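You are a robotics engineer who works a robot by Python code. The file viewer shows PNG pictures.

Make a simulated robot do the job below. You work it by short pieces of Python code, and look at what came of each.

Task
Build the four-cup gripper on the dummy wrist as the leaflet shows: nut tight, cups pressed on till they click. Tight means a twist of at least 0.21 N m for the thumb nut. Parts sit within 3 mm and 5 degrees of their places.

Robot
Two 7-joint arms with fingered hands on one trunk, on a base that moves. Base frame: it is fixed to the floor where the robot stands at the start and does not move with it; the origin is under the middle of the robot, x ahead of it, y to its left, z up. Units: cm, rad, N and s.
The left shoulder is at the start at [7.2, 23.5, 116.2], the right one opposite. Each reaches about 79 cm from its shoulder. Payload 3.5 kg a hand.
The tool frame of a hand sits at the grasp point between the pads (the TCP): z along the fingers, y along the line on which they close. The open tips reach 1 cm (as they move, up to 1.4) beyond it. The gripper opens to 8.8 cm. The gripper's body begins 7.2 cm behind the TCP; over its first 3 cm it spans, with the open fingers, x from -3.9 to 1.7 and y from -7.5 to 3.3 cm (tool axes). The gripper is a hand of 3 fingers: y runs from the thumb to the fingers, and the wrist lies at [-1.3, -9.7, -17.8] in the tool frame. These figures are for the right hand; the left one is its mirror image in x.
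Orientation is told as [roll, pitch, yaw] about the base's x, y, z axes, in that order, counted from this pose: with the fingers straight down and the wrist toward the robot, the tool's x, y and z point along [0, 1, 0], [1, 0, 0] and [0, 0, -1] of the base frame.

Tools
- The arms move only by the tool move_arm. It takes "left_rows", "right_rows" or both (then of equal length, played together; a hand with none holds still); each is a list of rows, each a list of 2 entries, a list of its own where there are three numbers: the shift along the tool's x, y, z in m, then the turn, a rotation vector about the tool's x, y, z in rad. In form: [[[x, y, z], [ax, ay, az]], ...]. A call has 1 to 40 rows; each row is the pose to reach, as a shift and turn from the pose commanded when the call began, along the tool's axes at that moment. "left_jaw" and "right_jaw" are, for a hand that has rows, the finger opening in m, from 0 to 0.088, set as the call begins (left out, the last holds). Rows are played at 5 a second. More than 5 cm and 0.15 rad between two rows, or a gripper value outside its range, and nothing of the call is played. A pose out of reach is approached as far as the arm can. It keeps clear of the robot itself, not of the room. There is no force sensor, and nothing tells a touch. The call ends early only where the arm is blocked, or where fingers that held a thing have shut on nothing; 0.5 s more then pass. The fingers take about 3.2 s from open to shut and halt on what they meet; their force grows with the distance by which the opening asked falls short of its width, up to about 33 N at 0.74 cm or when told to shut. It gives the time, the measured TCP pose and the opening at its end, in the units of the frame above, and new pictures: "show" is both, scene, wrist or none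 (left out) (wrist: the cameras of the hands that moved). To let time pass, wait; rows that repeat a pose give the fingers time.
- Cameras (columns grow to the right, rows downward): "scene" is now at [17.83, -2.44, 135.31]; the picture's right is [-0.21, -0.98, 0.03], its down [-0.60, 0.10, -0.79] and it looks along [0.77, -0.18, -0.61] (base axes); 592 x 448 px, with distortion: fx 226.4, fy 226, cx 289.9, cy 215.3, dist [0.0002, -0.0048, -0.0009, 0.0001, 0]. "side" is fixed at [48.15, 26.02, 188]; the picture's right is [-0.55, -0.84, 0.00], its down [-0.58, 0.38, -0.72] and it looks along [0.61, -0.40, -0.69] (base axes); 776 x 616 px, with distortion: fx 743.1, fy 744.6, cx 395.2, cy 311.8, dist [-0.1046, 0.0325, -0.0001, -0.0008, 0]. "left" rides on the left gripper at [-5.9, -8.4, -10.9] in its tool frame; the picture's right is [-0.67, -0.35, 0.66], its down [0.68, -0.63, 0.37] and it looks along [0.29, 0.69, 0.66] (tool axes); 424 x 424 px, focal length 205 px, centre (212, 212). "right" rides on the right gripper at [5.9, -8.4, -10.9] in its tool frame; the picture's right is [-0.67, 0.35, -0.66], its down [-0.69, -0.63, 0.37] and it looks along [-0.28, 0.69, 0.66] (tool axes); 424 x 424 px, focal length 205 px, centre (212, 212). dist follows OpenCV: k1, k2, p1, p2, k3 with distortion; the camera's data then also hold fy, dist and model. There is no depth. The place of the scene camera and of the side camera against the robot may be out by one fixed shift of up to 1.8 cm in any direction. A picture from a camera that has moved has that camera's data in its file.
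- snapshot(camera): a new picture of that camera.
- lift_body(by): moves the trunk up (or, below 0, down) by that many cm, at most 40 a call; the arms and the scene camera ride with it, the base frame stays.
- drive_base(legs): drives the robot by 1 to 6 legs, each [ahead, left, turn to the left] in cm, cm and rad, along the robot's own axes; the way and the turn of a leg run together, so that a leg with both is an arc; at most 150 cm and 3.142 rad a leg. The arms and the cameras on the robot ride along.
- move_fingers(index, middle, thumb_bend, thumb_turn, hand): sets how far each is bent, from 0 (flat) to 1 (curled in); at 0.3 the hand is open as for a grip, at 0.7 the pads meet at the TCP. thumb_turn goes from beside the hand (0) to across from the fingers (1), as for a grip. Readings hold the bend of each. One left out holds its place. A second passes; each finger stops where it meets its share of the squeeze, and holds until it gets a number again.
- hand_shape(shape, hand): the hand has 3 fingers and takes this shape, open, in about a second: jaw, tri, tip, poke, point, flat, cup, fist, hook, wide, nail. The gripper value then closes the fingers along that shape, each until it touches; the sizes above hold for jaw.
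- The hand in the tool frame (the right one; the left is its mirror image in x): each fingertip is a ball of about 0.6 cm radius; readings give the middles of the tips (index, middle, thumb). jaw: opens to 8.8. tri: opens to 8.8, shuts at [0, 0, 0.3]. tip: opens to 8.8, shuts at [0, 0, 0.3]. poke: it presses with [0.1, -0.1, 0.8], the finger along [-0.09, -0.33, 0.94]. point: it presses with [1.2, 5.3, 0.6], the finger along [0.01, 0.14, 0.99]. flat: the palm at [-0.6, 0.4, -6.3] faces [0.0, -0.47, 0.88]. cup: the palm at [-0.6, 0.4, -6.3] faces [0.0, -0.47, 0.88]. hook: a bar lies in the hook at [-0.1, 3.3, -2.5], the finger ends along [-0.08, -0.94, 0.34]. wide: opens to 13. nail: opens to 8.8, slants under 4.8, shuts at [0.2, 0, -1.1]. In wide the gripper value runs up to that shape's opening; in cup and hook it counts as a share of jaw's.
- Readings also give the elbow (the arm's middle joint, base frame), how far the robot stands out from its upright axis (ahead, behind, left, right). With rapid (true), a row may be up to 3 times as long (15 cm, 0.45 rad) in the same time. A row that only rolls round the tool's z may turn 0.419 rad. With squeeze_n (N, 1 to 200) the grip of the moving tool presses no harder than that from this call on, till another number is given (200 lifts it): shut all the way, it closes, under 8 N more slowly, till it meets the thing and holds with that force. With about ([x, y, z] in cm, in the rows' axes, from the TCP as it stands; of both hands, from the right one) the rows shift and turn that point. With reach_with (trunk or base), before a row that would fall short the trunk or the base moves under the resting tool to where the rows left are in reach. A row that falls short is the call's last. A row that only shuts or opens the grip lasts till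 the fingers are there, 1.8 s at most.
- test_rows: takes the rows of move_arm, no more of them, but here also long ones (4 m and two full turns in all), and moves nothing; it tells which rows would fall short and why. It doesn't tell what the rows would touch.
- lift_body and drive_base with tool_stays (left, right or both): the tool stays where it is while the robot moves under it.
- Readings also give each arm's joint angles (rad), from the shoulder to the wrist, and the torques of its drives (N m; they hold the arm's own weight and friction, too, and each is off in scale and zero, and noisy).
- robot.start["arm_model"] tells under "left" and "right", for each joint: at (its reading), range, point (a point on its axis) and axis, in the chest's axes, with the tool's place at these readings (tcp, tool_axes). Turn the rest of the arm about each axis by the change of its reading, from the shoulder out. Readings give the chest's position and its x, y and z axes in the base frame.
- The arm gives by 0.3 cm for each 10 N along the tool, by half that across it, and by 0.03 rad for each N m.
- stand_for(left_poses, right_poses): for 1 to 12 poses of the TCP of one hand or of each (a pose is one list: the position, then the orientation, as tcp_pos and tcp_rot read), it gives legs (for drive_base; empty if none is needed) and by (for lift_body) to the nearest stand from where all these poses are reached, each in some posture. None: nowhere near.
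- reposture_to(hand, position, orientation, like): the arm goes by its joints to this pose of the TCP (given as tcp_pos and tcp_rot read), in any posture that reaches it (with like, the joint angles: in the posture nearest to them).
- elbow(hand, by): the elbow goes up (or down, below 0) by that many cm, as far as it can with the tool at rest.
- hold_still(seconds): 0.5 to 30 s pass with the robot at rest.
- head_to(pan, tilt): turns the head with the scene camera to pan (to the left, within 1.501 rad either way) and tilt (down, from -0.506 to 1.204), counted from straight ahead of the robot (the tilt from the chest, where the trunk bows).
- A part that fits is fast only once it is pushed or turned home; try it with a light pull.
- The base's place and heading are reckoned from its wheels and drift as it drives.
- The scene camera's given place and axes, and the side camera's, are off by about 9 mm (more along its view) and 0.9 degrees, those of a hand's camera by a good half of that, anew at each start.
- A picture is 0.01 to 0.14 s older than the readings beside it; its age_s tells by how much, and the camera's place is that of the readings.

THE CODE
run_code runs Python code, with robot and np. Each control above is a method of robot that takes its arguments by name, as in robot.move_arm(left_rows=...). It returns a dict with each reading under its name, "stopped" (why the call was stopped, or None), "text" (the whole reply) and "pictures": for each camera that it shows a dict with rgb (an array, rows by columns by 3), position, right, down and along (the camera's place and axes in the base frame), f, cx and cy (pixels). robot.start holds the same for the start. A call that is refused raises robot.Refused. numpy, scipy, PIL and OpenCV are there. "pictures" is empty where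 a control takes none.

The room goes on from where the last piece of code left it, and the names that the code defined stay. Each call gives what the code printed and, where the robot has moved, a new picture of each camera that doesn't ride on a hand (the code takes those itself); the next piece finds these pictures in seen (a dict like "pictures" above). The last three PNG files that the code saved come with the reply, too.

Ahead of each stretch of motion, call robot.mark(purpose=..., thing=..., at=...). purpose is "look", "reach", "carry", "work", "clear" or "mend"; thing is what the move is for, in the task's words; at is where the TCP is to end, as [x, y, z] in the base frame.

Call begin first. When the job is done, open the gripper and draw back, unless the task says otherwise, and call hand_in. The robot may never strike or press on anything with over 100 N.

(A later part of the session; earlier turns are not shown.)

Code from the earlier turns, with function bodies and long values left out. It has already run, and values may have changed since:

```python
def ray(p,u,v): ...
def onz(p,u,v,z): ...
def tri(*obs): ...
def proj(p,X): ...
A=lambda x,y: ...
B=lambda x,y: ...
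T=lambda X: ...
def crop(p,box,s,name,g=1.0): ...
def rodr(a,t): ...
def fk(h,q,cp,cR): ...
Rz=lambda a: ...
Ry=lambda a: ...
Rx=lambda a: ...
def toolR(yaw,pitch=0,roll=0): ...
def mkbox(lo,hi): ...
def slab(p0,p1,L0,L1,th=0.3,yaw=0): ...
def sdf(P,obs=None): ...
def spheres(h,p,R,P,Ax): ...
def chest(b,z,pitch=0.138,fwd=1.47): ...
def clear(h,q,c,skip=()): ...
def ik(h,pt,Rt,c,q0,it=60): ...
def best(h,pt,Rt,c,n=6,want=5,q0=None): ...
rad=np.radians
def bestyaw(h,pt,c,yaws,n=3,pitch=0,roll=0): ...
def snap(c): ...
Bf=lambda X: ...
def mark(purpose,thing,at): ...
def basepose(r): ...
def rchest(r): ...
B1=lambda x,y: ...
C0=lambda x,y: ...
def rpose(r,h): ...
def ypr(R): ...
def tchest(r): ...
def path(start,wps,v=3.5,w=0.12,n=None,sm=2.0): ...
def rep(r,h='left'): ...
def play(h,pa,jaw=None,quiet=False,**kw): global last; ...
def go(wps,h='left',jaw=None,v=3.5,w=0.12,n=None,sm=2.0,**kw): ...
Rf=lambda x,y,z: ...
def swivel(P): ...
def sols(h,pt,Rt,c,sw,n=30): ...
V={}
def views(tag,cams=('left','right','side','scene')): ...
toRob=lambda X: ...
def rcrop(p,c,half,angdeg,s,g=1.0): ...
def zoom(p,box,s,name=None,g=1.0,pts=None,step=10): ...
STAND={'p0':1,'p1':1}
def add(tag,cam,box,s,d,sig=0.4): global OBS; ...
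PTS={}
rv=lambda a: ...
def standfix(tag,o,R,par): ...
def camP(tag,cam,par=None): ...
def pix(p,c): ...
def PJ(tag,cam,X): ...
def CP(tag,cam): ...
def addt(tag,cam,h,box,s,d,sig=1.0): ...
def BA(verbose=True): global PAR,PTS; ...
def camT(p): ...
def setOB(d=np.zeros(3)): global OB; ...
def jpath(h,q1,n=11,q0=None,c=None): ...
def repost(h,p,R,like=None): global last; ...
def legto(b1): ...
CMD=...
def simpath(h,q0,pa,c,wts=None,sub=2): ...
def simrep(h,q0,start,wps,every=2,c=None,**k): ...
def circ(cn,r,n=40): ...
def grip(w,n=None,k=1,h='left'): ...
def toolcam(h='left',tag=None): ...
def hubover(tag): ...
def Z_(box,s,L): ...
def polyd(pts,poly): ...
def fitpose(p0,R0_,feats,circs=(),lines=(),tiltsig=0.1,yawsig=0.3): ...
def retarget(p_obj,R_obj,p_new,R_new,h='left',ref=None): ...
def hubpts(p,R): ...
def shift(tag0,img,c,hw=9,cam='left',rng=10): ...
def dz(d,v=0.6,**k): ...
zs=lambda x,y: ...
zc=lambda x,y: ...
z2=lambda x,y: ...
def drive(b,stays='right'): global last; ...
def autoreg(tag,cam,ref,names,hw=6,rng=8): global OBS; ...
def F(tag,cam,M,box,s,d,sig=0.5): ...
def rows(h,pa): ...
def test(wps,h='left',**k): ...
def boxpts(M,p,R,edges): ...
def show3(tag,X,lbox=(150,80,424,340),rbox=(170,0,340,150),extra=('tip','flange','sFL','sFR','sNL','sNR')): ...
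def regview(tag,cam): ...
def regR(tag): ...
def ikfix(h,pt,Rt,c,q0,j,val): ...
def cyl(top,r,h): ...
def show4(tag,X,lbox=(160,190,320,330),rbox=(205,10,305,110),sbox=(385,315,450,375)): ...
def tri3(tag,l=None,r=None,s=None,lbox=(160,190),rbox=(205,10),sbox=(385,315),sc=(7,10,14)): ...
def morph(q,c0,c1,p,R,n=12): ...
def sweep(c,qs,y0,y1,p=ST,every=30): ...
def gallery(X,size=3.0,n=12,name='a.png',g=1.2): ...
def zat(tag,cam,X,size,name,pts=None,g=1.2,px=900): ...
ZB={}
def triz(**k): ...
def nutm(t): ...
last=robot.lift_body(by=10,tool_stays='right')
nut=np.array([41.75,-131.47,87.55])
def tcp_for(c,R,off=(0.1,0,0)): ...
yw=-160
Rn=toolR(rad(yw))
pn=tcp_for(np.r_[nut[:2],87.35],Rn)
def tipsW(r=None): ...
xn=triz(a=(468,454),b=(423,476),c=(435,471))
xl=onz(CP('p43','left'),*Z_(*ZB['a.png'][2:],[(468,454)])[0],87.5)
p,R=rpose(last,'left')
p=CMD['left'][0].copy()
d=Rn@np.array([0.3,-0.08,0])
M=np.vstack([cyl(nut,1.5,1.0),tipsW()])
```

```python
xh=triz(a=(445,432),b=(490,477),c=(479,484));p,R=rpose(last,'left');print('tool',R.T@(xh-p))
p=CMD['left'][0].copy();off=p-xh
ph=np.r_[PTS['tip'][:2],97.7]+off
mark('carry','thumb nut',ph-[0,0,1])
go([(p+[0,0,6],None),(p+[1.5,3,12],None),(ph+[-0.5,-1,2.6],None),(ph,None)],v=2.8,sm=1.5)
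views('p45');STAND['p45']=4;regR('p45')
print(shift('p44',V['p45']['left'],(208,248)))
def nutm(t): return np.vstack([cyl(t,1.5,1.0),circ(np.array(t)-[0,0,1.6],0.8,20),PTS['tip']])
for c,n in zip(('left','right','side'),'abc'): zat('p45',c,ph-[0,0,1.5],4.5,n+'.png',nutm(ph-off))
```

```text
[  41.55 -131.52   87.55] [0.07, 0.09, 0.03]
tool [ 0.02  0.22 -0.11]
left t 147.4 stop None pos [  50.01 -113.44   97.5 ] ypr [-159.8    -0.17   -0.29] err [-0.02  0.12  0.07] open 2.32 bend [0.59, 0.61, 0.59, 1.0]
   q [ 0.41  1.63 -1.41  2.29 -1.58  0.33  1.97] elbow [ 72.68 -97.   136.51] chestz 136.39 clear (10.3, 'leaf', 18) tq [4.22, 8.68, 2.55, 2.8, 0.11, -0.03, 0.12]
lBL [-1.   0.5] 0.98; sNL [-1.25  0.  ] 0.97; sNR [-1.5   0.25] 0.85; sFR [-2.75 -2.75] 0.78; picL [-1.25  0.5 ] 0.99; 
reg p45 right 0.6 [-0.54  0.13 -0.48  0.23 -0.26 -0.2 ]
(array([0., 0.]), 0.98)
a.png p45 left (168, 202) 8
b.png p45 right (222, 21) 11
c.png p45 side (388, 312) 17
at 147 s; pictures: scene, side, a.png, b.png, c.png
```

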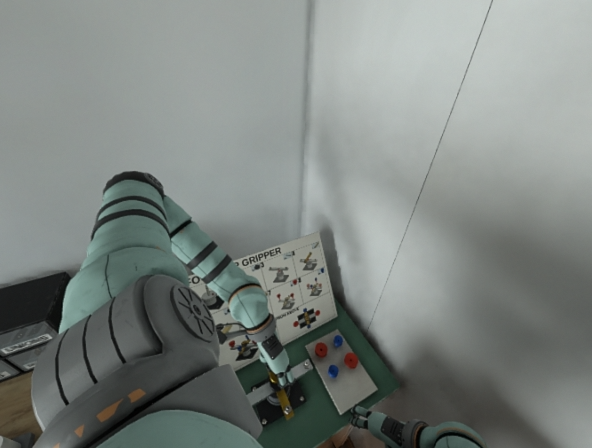

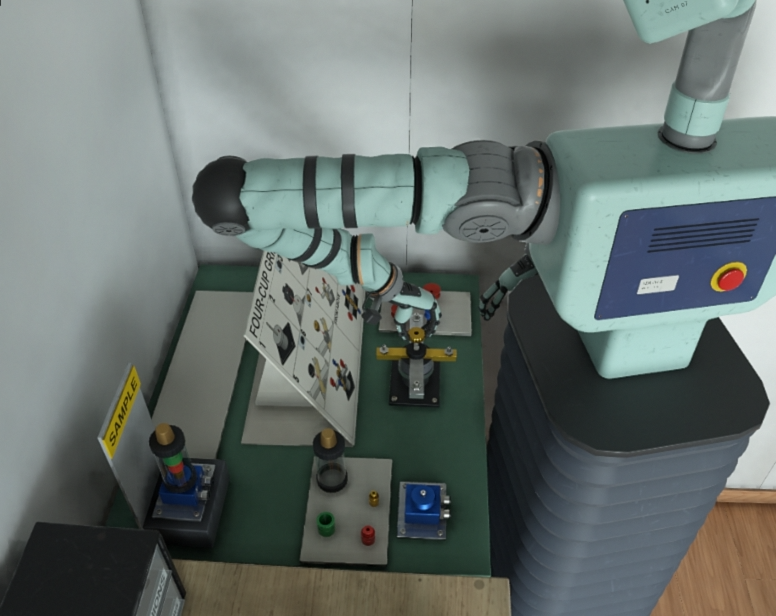

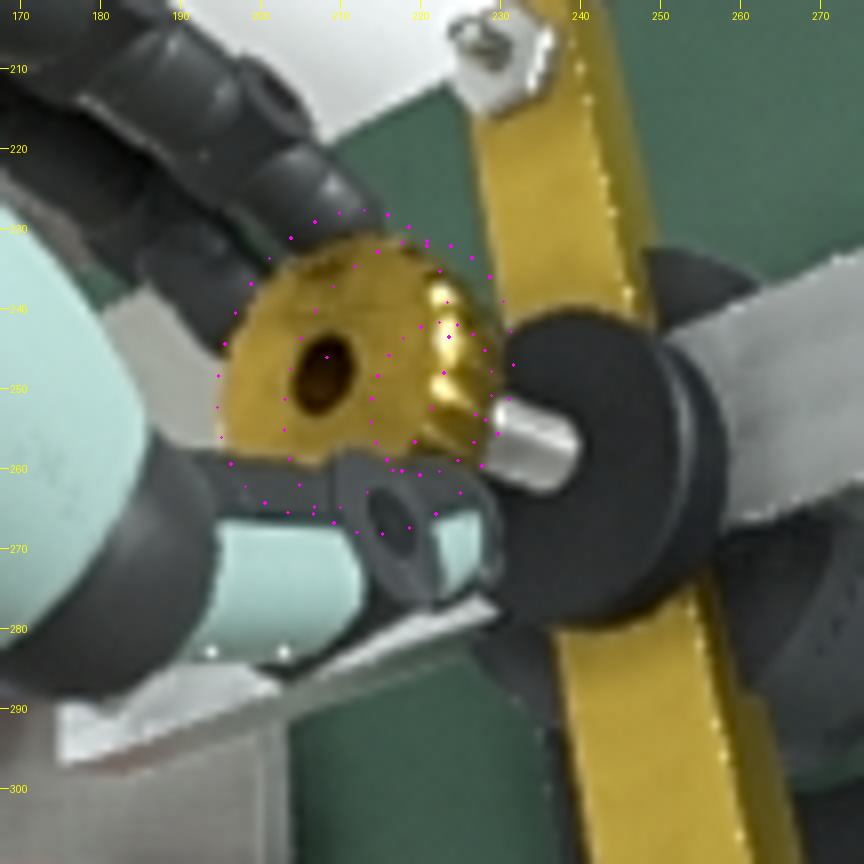

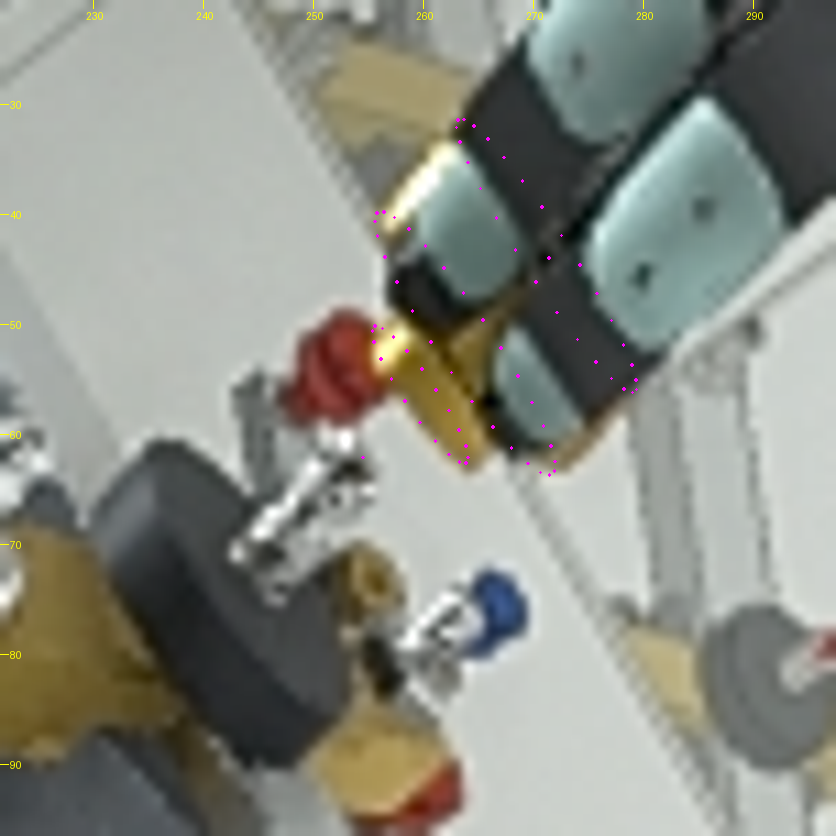

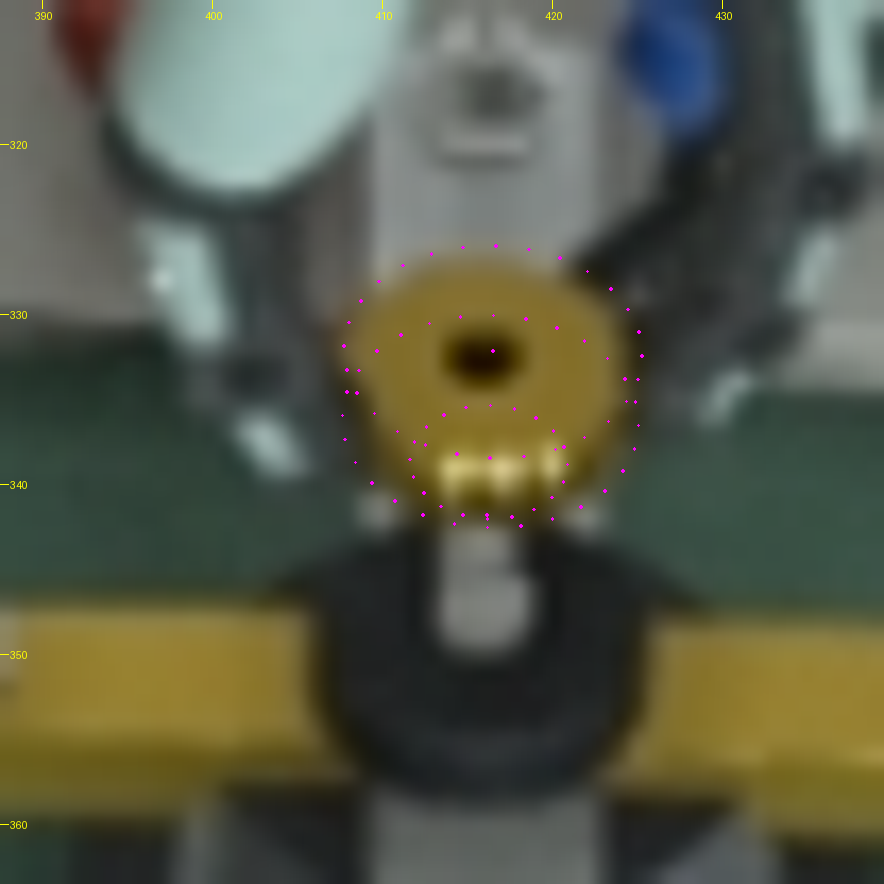

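```python
print(triz(a=(323,375),c=(482,360)))
p=CMD['left'][0].copy()
go([(p+[-0.06,0.09,-0.3],None),(p+[-0.06,0.09,-1.05],None)],v=0.35,sm=0.3)
views('p46');STAND['p46']=4;regR('p46')
print(shift('p45',V['p46']['left'],(208,248)))
x1=np.r_[PTS['tip'][:2],96.65]
for c,n in zip(('left','right','side'),'abc'): zat('p46',c,ph-[0,0,1.5],4.5,n+'.png',nutm(x1))
```

```text
[  49.78 -113.59   97.52] [0.07, 0.07]
[  49.78 -113.59   97.52]
left t 148.8 stop None pos [  49.86 -113.27   96.59] ypr [-159.8    -0.17   -0.29] err [-0.11  0.21  0.21] open 2.39 bend [0.61, 0.61, 0.59, 1.0]
   q [ 0.4   1.6  -1.41  2.26 -1.58  0.32  1.96] elbow [ 72.9  -97.29 136.02] chestz 136.4 clear (9.8, 'leaf', 18) tq [1.78, 8.72, 1.39, 1.62, -0.04, 0.25, 0.06]
lBL [-0.75  0.5 ] 0.98; sNL [-1.  0.] 0.96; sNR [-1.5   0.25] 0.85; sFR [-0.75 -0.25] 0.82; picL [-1.   0.5] 0.99; 
reg p46 right 0.4 [-0.6   0.11 -0.35  0.2  -0.4  -0.23]
(array([-1.5,  0.5]), 0.98)
a.png p46 left (158, 198) 7
b.png p46 right (222, 21) 11
c.png p46 side (388, 312) 17
at 149 s; pictures: scene, side, a.png, b.png, c.png
```

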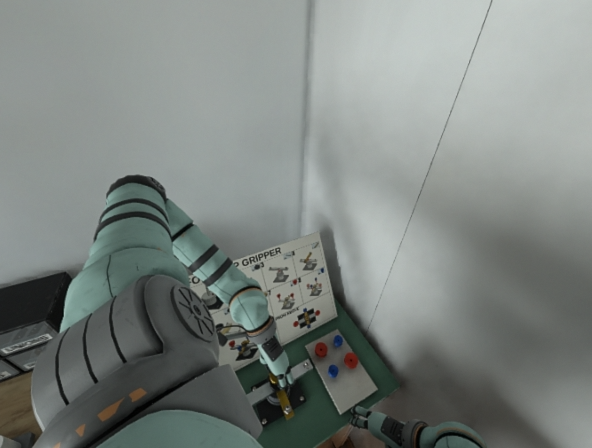

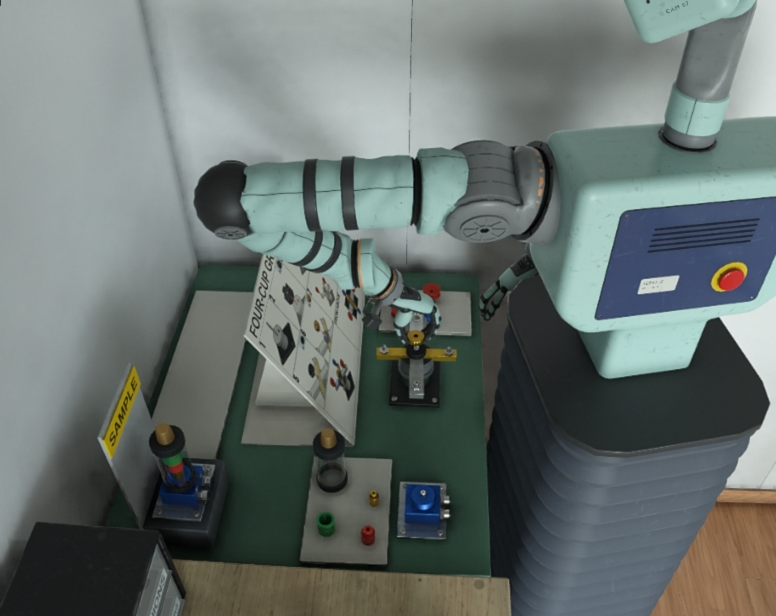

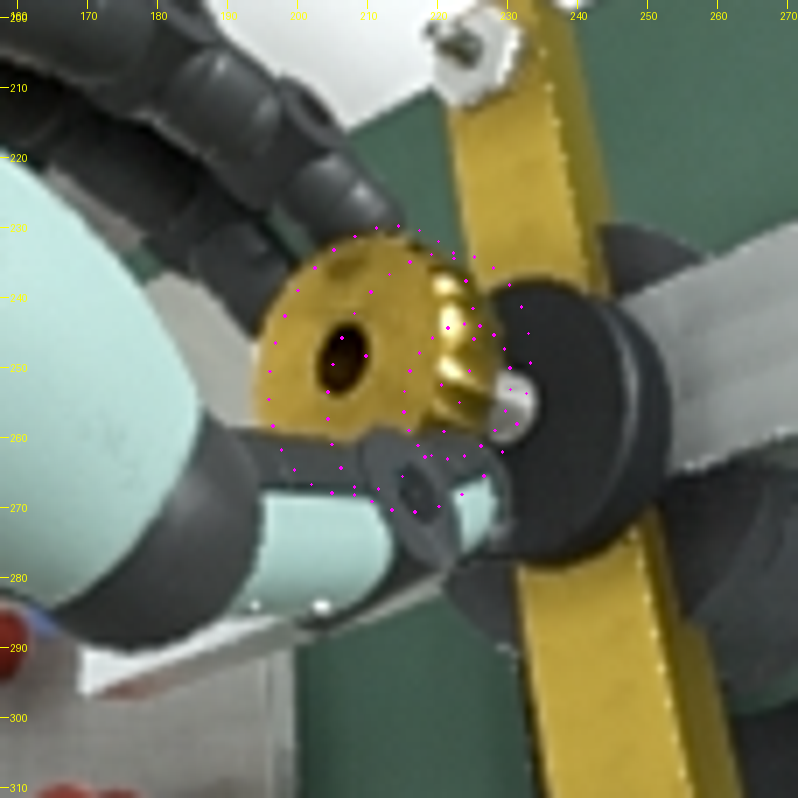

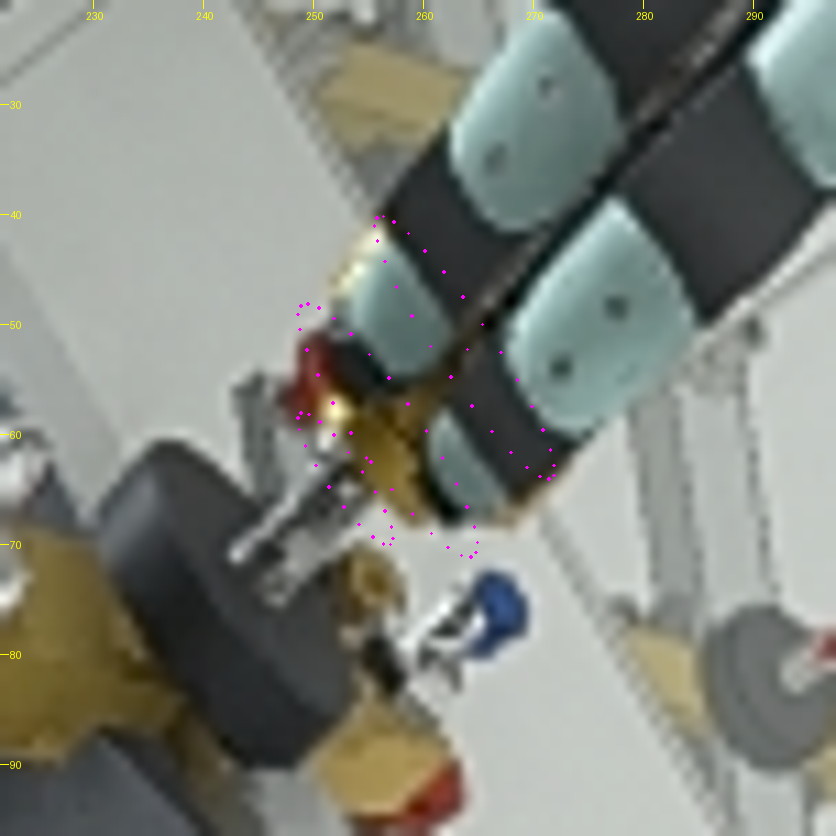

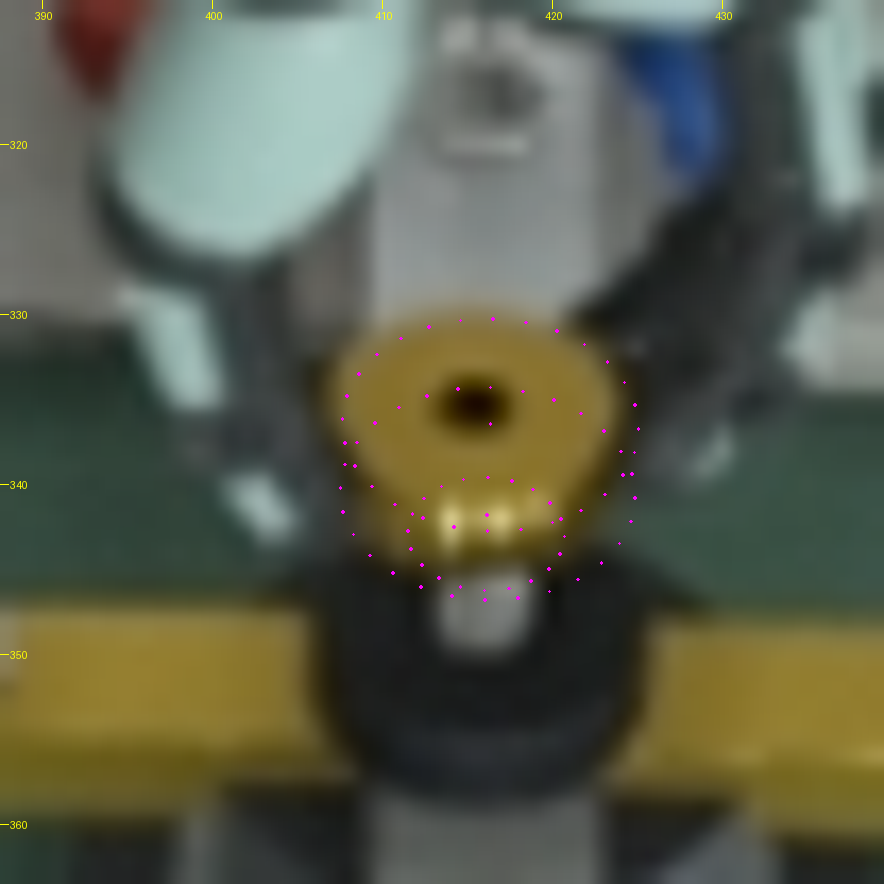

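```python
print(triz(a=(342,358),c=(475,406)))
dz(np.array([-0.16,0.05,0.05]))
def look3(tag,c,M,size=4.5,cams=('left','right','side'),g=1.2):
    views(tag);STAND[tag]=4
    if 'right' in cams: regR(tag)
    for cm,n in zip(cams,'abc'): zat(tag,cm,np.array(c),size,n+'.png',M,g)
x1=np.r_[PTS['tip'][:2],96.85]
look3('p47',ph-[0,0,1.5],nutm(x1))
print(shift('p45',V['p47']['left'],(208,248)))
```

```text
[  49.84 -113.4    97.04] [0.06, 0.06]
[  49.84 -113.4    97.04]
left t 149.3 stop None pos [  49.83 -113.27   96.71] ypr [-159.8    -0.11   -0.23] err [0.02 0.16 0.28] open 2.32 bend [0.61, 0.61, 0.59, 1.0]
   q [ 0.41  1.6  -1.41  2.27 -1.6   0.32  1.99] elbow [ 73.04 -97.31 135.54] chestz 136.4 clear (9.9, 'leaf', 18) tq [2.69, 7.5, 1.12, 2.66, 0.11, 0.1, 0.08]
lBL [-0.75  0.5 ] 0.98; sNL [-1.  0.] 0.98; sNR [-1.5   0.25] 0.83; sFR [-0.75 -0.25] 0.82; picL [-1.   0.5] 0.99; 
reg p47 right 0.5 [-0.28  0.09 -0.48  0.18 -0.07 -0.2 ]
a.png p47 left (160, 198) 8
b.png p47 right (222, 21) 11
c.png p47 side (388, 312) 17
(array([-1.5 ,  0.75]), 0.98)
at 149 s; pictures: scene, side, a.png, b.png, c.png
```

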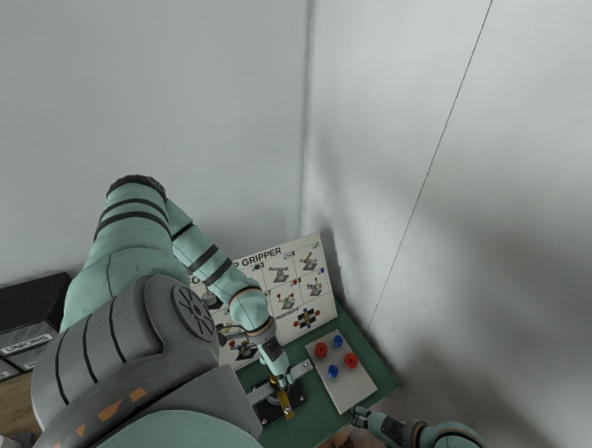

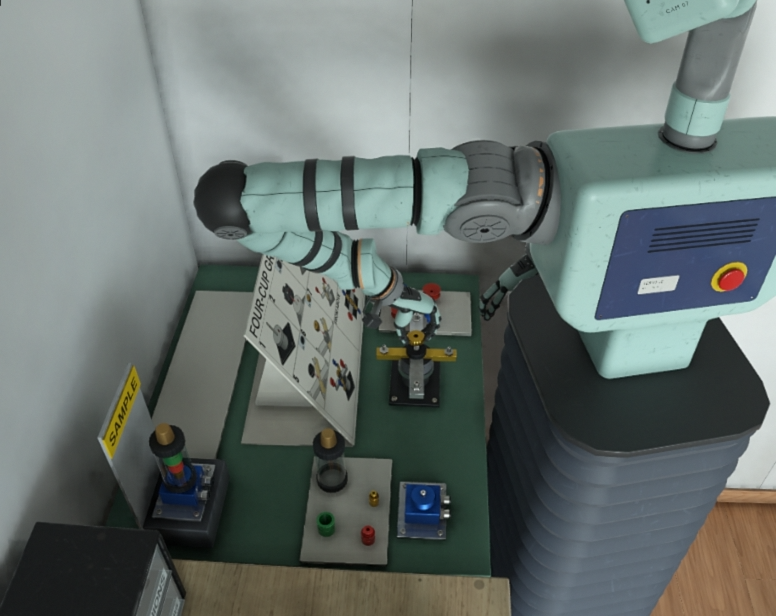

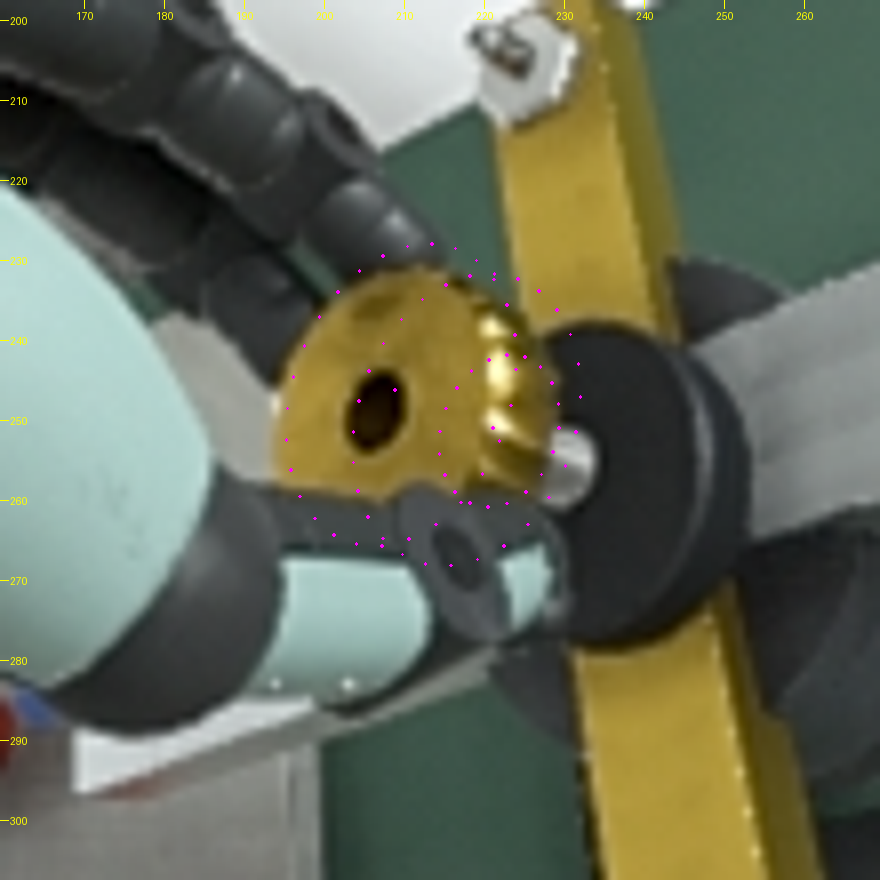

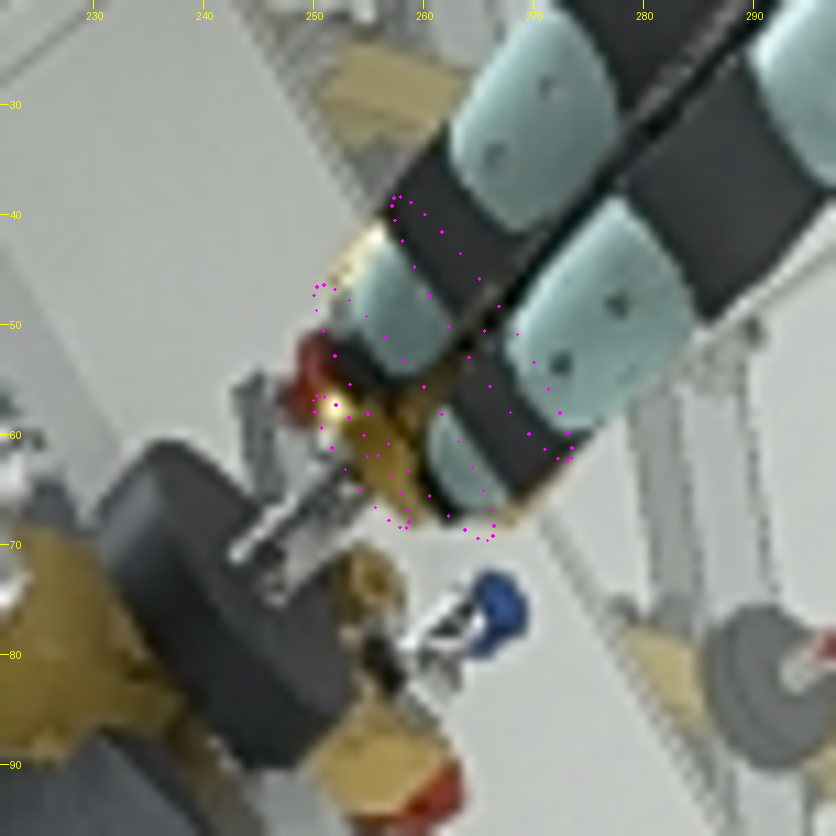

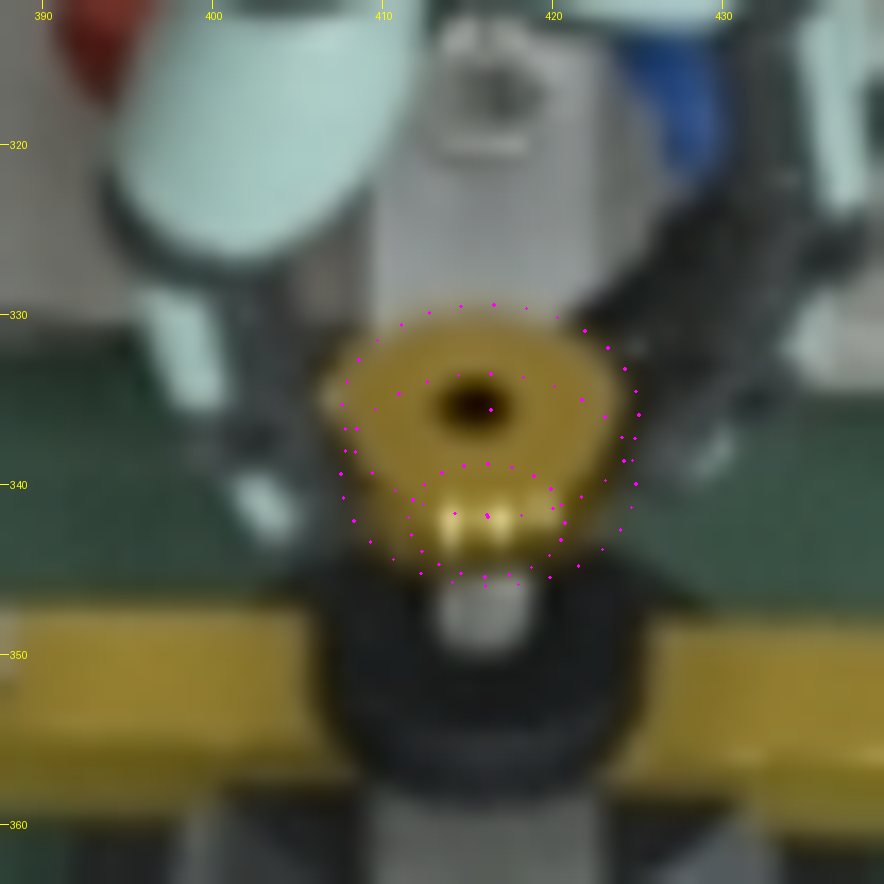

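```python
dz(np.array([-0.03,-0.02,0.4]))
x1=np.r_[PTS['tip'][:2],97.0]
look3('p48',ph-[0,0,1.5],nutm(x1))
print(shift('p45',V['p48']['left'],(208,248)))
```

```text
left t 150.0 stop None pos [  49.78 -113.38   96.88] ypr [-159.8    -0.11   -0.29] err [0.   0.07 0.05] open 2.2 bend [0.59, 0.6, 0.6, 1.0]
   q [ 0.41  1.61 -1.41  2.28 -1.61  0.32  2.  ] elbow [ 72.99 -97.32 136.07] chestz 136.39 clear (10.1, 'leaf', 18) tq [3.88, 8.87, 2.72, 2.73, 0.18, -0.1, 0.05]
lBL [-0.75  0.25] 0.98; sNL [-1.25  0.  ] 0.98; sNR [-1.5   0.25] 0.86; sFR [-0.75  0.  ] 0.81; picL [-1.25  0.25] 0.99; 
reg p48 right 0.7 [-0.09  0.02 -0.61  0.01 -0.02 -0.17]
a.png p48 left (160, 200) 8
b.png p48 right (222, 20) 11
c.png p48 side (388, 312) 17
(array([0.  , 0.25]), 0.98)
at 150 s; pictures: scene, side, a.png, b.png, c.png
```

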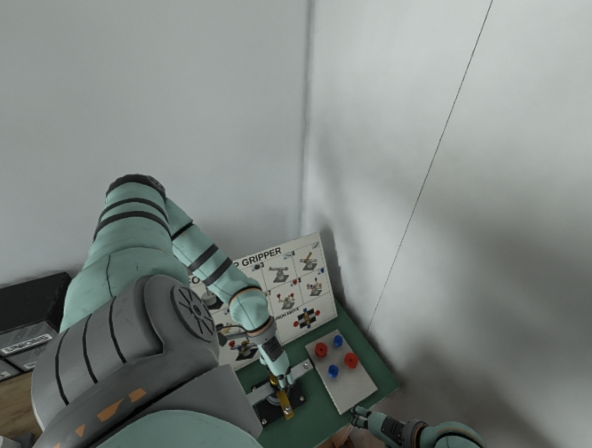

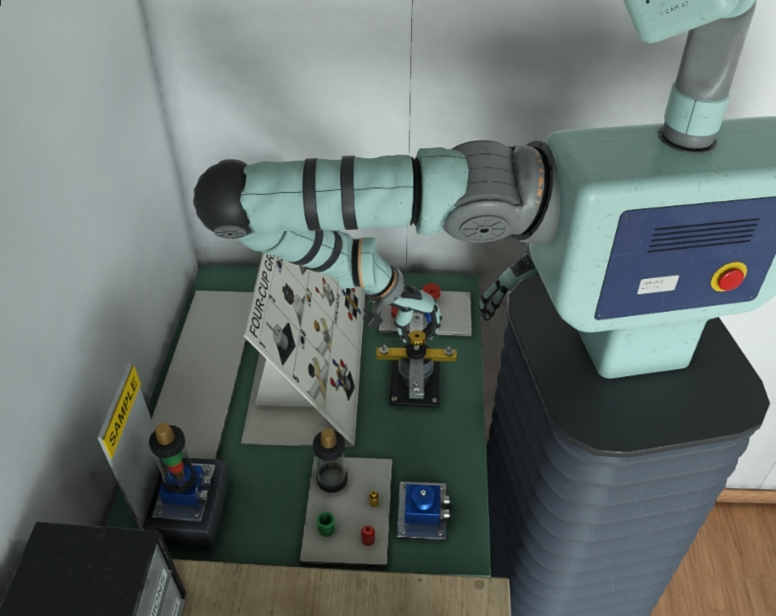

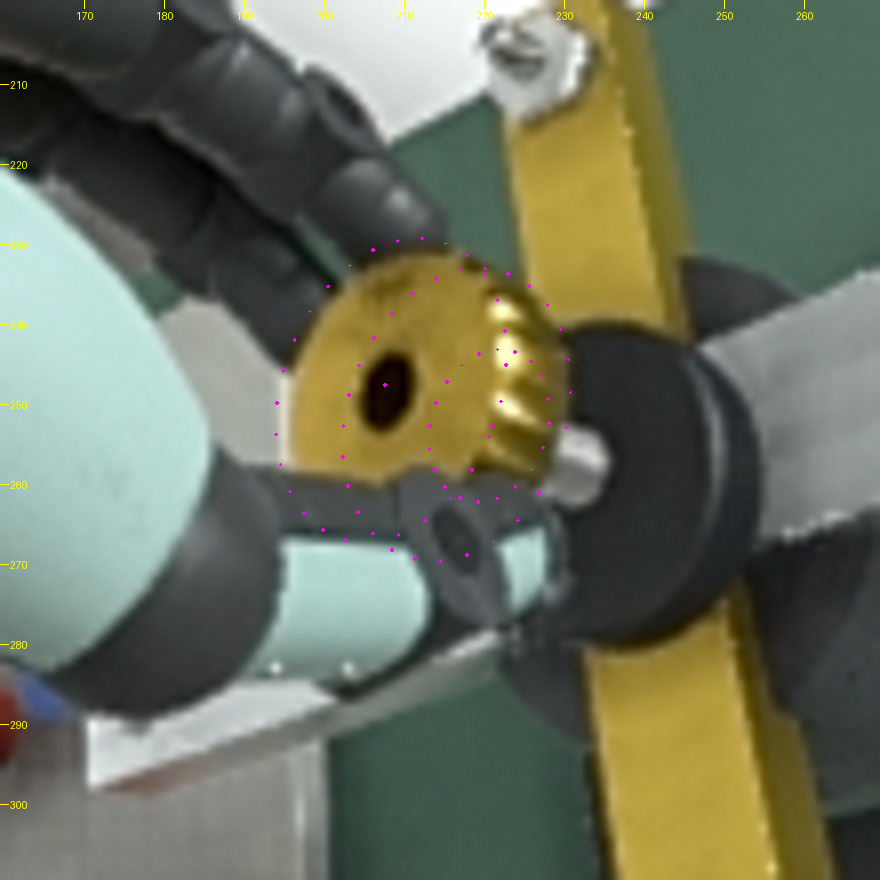

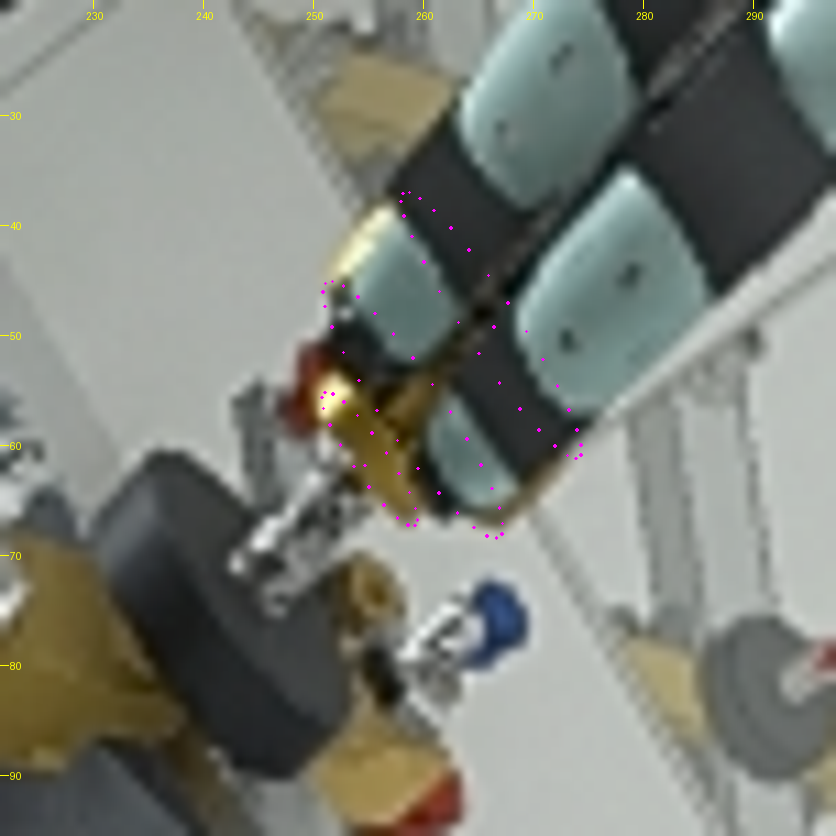

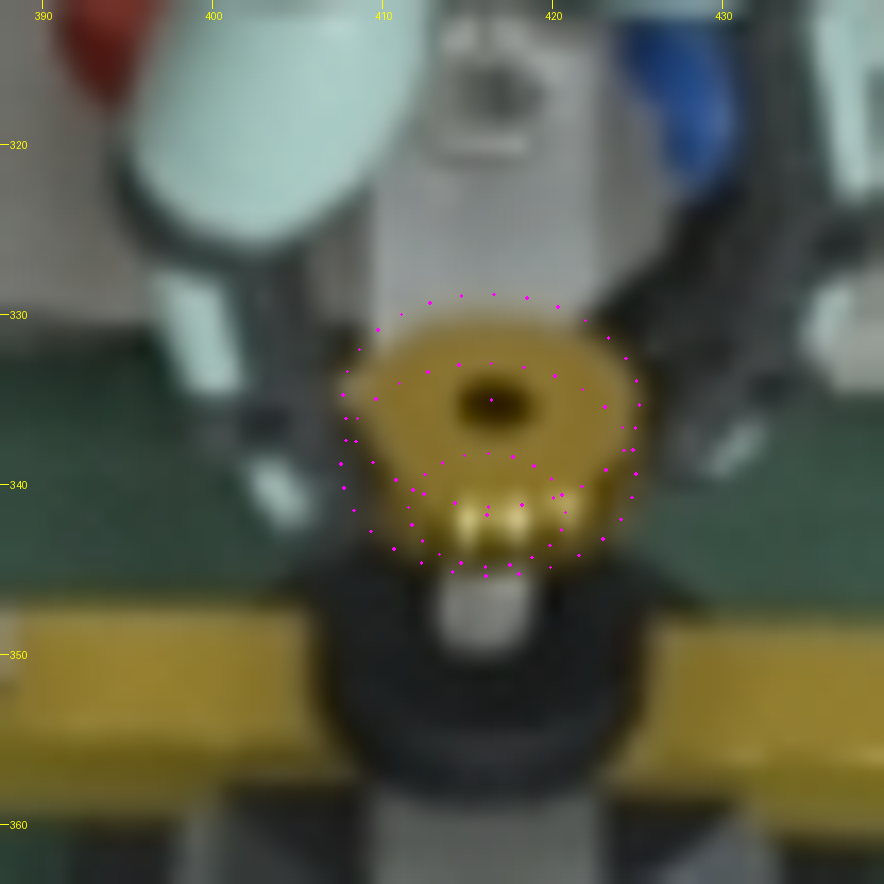

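```python
dz(np.array([0,-0.04,-0.4]),v=0.25)
x1=np.r_[PTS['tip'][:2],96.85]
look3('p49',ph-[0,0,1.5],nutm(x1))
print(shift('p45',V['p49']['left'],(208,248)))
```

```text
left t 150.9 stop None pos [  49.63 -113.35   96.51] ypr [-159.91   -0.17   -0.29] err [-0.15  0.13  0.08] open 2.23 bend [0.59, 0.6, 0.6, 1.0]
   q [ 0.41  1.59 -1.41  2.26 -1.62  0.32  2.  ] elbow [ 72.76 -97.39 135.37] chestz 136.39 clear (10.0, 'leaf', 18) tq [3.49, 8.18, 2.51, 2.63, 0.1, -0.2, 0.11]
lBL [-0.75  0.25] 0.98; sNL [-1.25  0.  ] 0.97; sNR [-1.5   0.25] 0.85; sFR [-0.25  0.25] 0.77; picL [-1.25  0.5 ] 0.99; 
reg p49 right 0.7 [-0.1  -0.06 -0.48  0.02  0.07 -0.37]
a.png p49 left (156, 199) 7
b.png p49 right (222, 20) 11
c.png p49 side (388, 312) 17
(array([-0.25,  0.25]), 0.99)
at 151 s; pictures: scene, side, a.png, b.png, c.png
```

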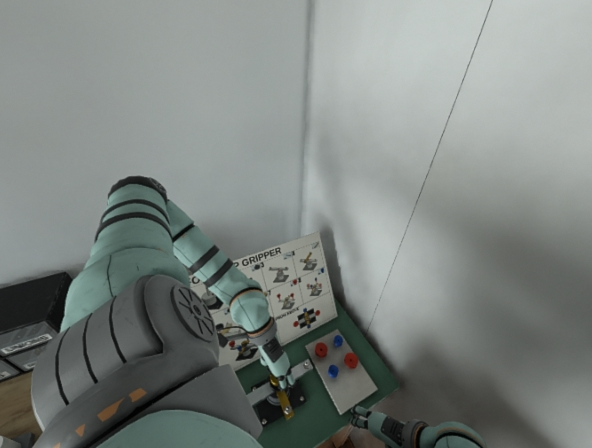

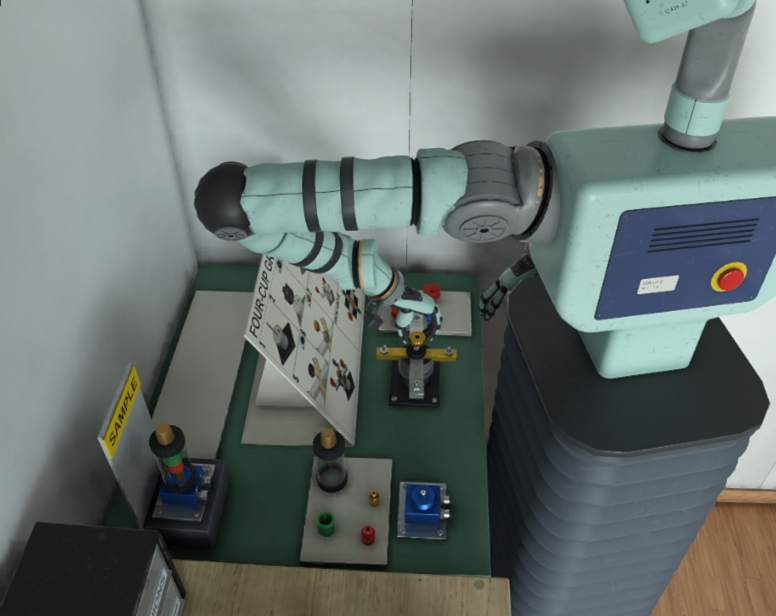

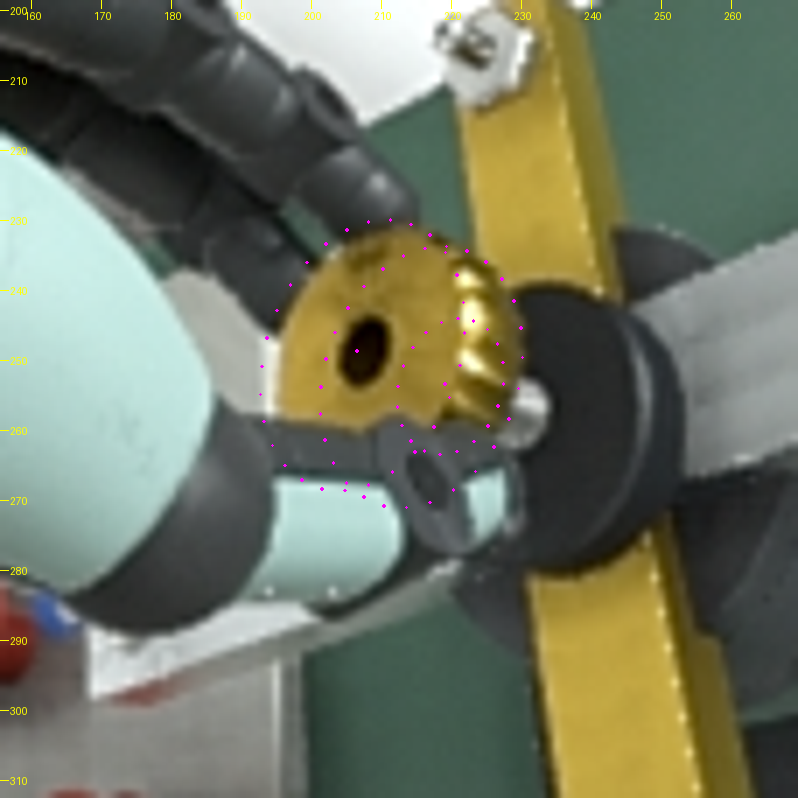

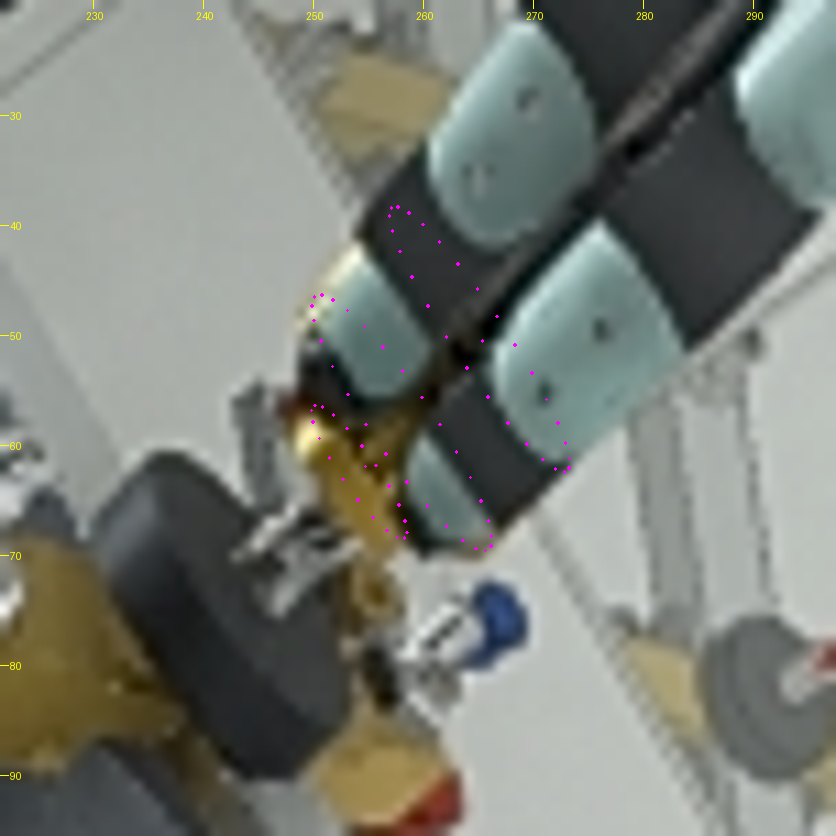

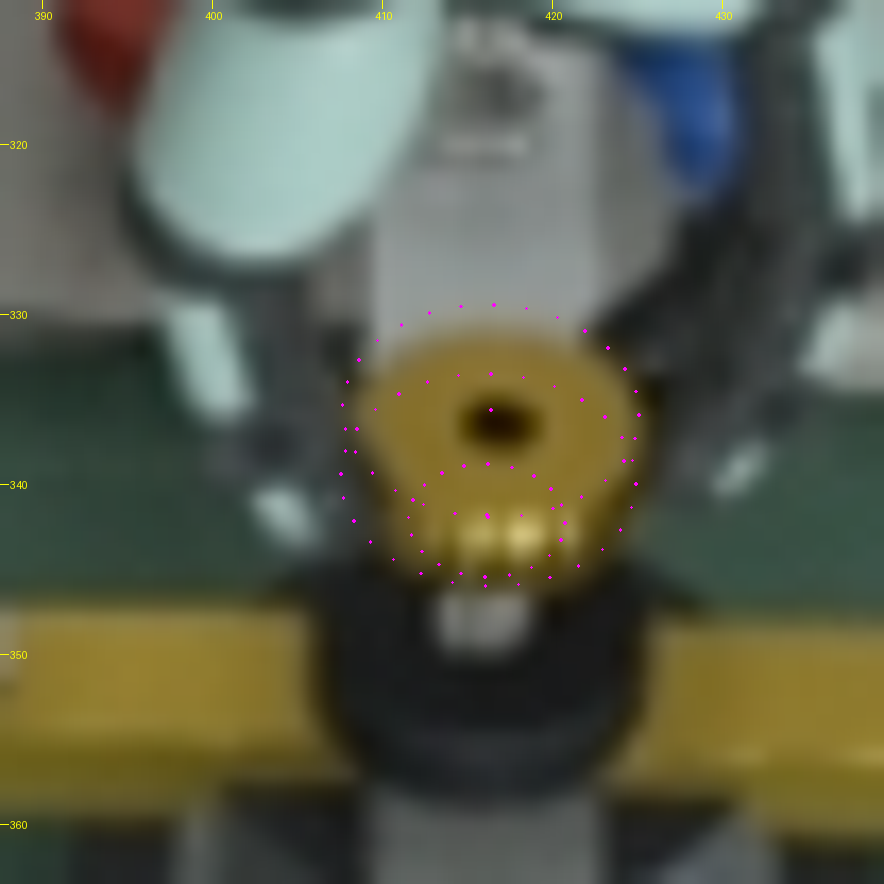

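```python
for i in range(4):
    dz(np.array([0.05 if i==0 else 0,0,-0.3]),v=0.5)
    s_=shift('p45',snap('left'),(208,248));print(s_)
    if s_[0][0]<=-1.0: break
x1=np.r_[PTS['tip'][:2],96.2]
look3('p50',ph-[0,0,1.5],nutm(x1))
```

```text
left t 151.4 stop None pos [  49.82 -113.27   96.29] ypr [-159.8    -0.17   -0.29] err [-0.01  0.21  0.16] open 2.23 bend [0.59, 0.6, 0.6, 1.0]
   q [ 0.4   1.59 -1.41  2.25 -1.61  0.32  1.98] elbow [ 73.   -97.59 135.5 ] chestz 136.39 clear (9.7, 'leaf', 18) tq [3.51, 8.61, 2.6, 2.77, 0.18, -0.13, 0.07]
(array([-0.25,  0.25]), 0.99)
left t 151.9 stop None pos [  49.78 -113.32   95.87] ypr [-159.8    -0.11   -0.29] err [-0.05  0.17  0.04] open 2.22 bend [0.59, 0.6, 0.6, 1.0]
   q [ 0.4   1.58 -1.42  2.24 -1.61  0.32  1.98] elbow [ 72.9  -97.74 135.18] chestz 136.39 clear (9.6, 'leaf', 18) tq [3.76, 9.39, 2.73, 2.67, 0.04, -0.27, 0.08]
(array([-0.25,  0.25]), 0.98)
left t 152.6 stop None pos [  49.74 -113.4    95.79] ypr [-159.8    -0.17   -0.29] err [-0.09  0.08  0.26] open 2.22 bend [0.59, 0.6, 0.6, 1.0]
   q [ 0.4   1.57 -1.42  2.24 -1.6   0.32  1.97] elbow [ 72.81 -97.49 135.13] chestz 136.44 clear (9.6, 'leaf', 18) tq [3.74, 8.85, 2.46, 1.7, -0.14, -0.16, 0.08]
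(array([-0.5 , -0.25]), 0.99)
left t 153.1 stop None pos [  49.76 -113.38   95.55] ypr [-159.91   -0.17   -0.23] err [-0.07  0.11  0.32] open 2.45 bend [0.6, 0.61, 0.58, 1.0]
   q [ 0.39  1.57 -1.42  2.23 -1.6   0.31  1.97] elbow [ 72.92 -97.66 134.69] chestz 136.44 clear (9.5, 'leaf', 18) tq [2.67, 9.01, 1.75, 1.15, -0.19, 0.03, 0.01]
(array([-1.5 , -0.25]), 0.98)
lBL [-0.5  0.5] 0.99; sNL [-0.75  0.25] 0.91; sNR [-1.25  0.25] 0.81; sFR [-0.75 -0.5 ] 0.85; picL [-1.   0.5] 0.99; 
reg p50 right 0.3 [ 0.52  0.95  0.55 -1.05  0.38  0.29]
a.png p50 left (147, 193) 7
b.png p50 right (223, 22) 12
c.png p50 side (388, 312) 17
at 153 s; pictures: scene, side, a.png, b.png, c.png
```

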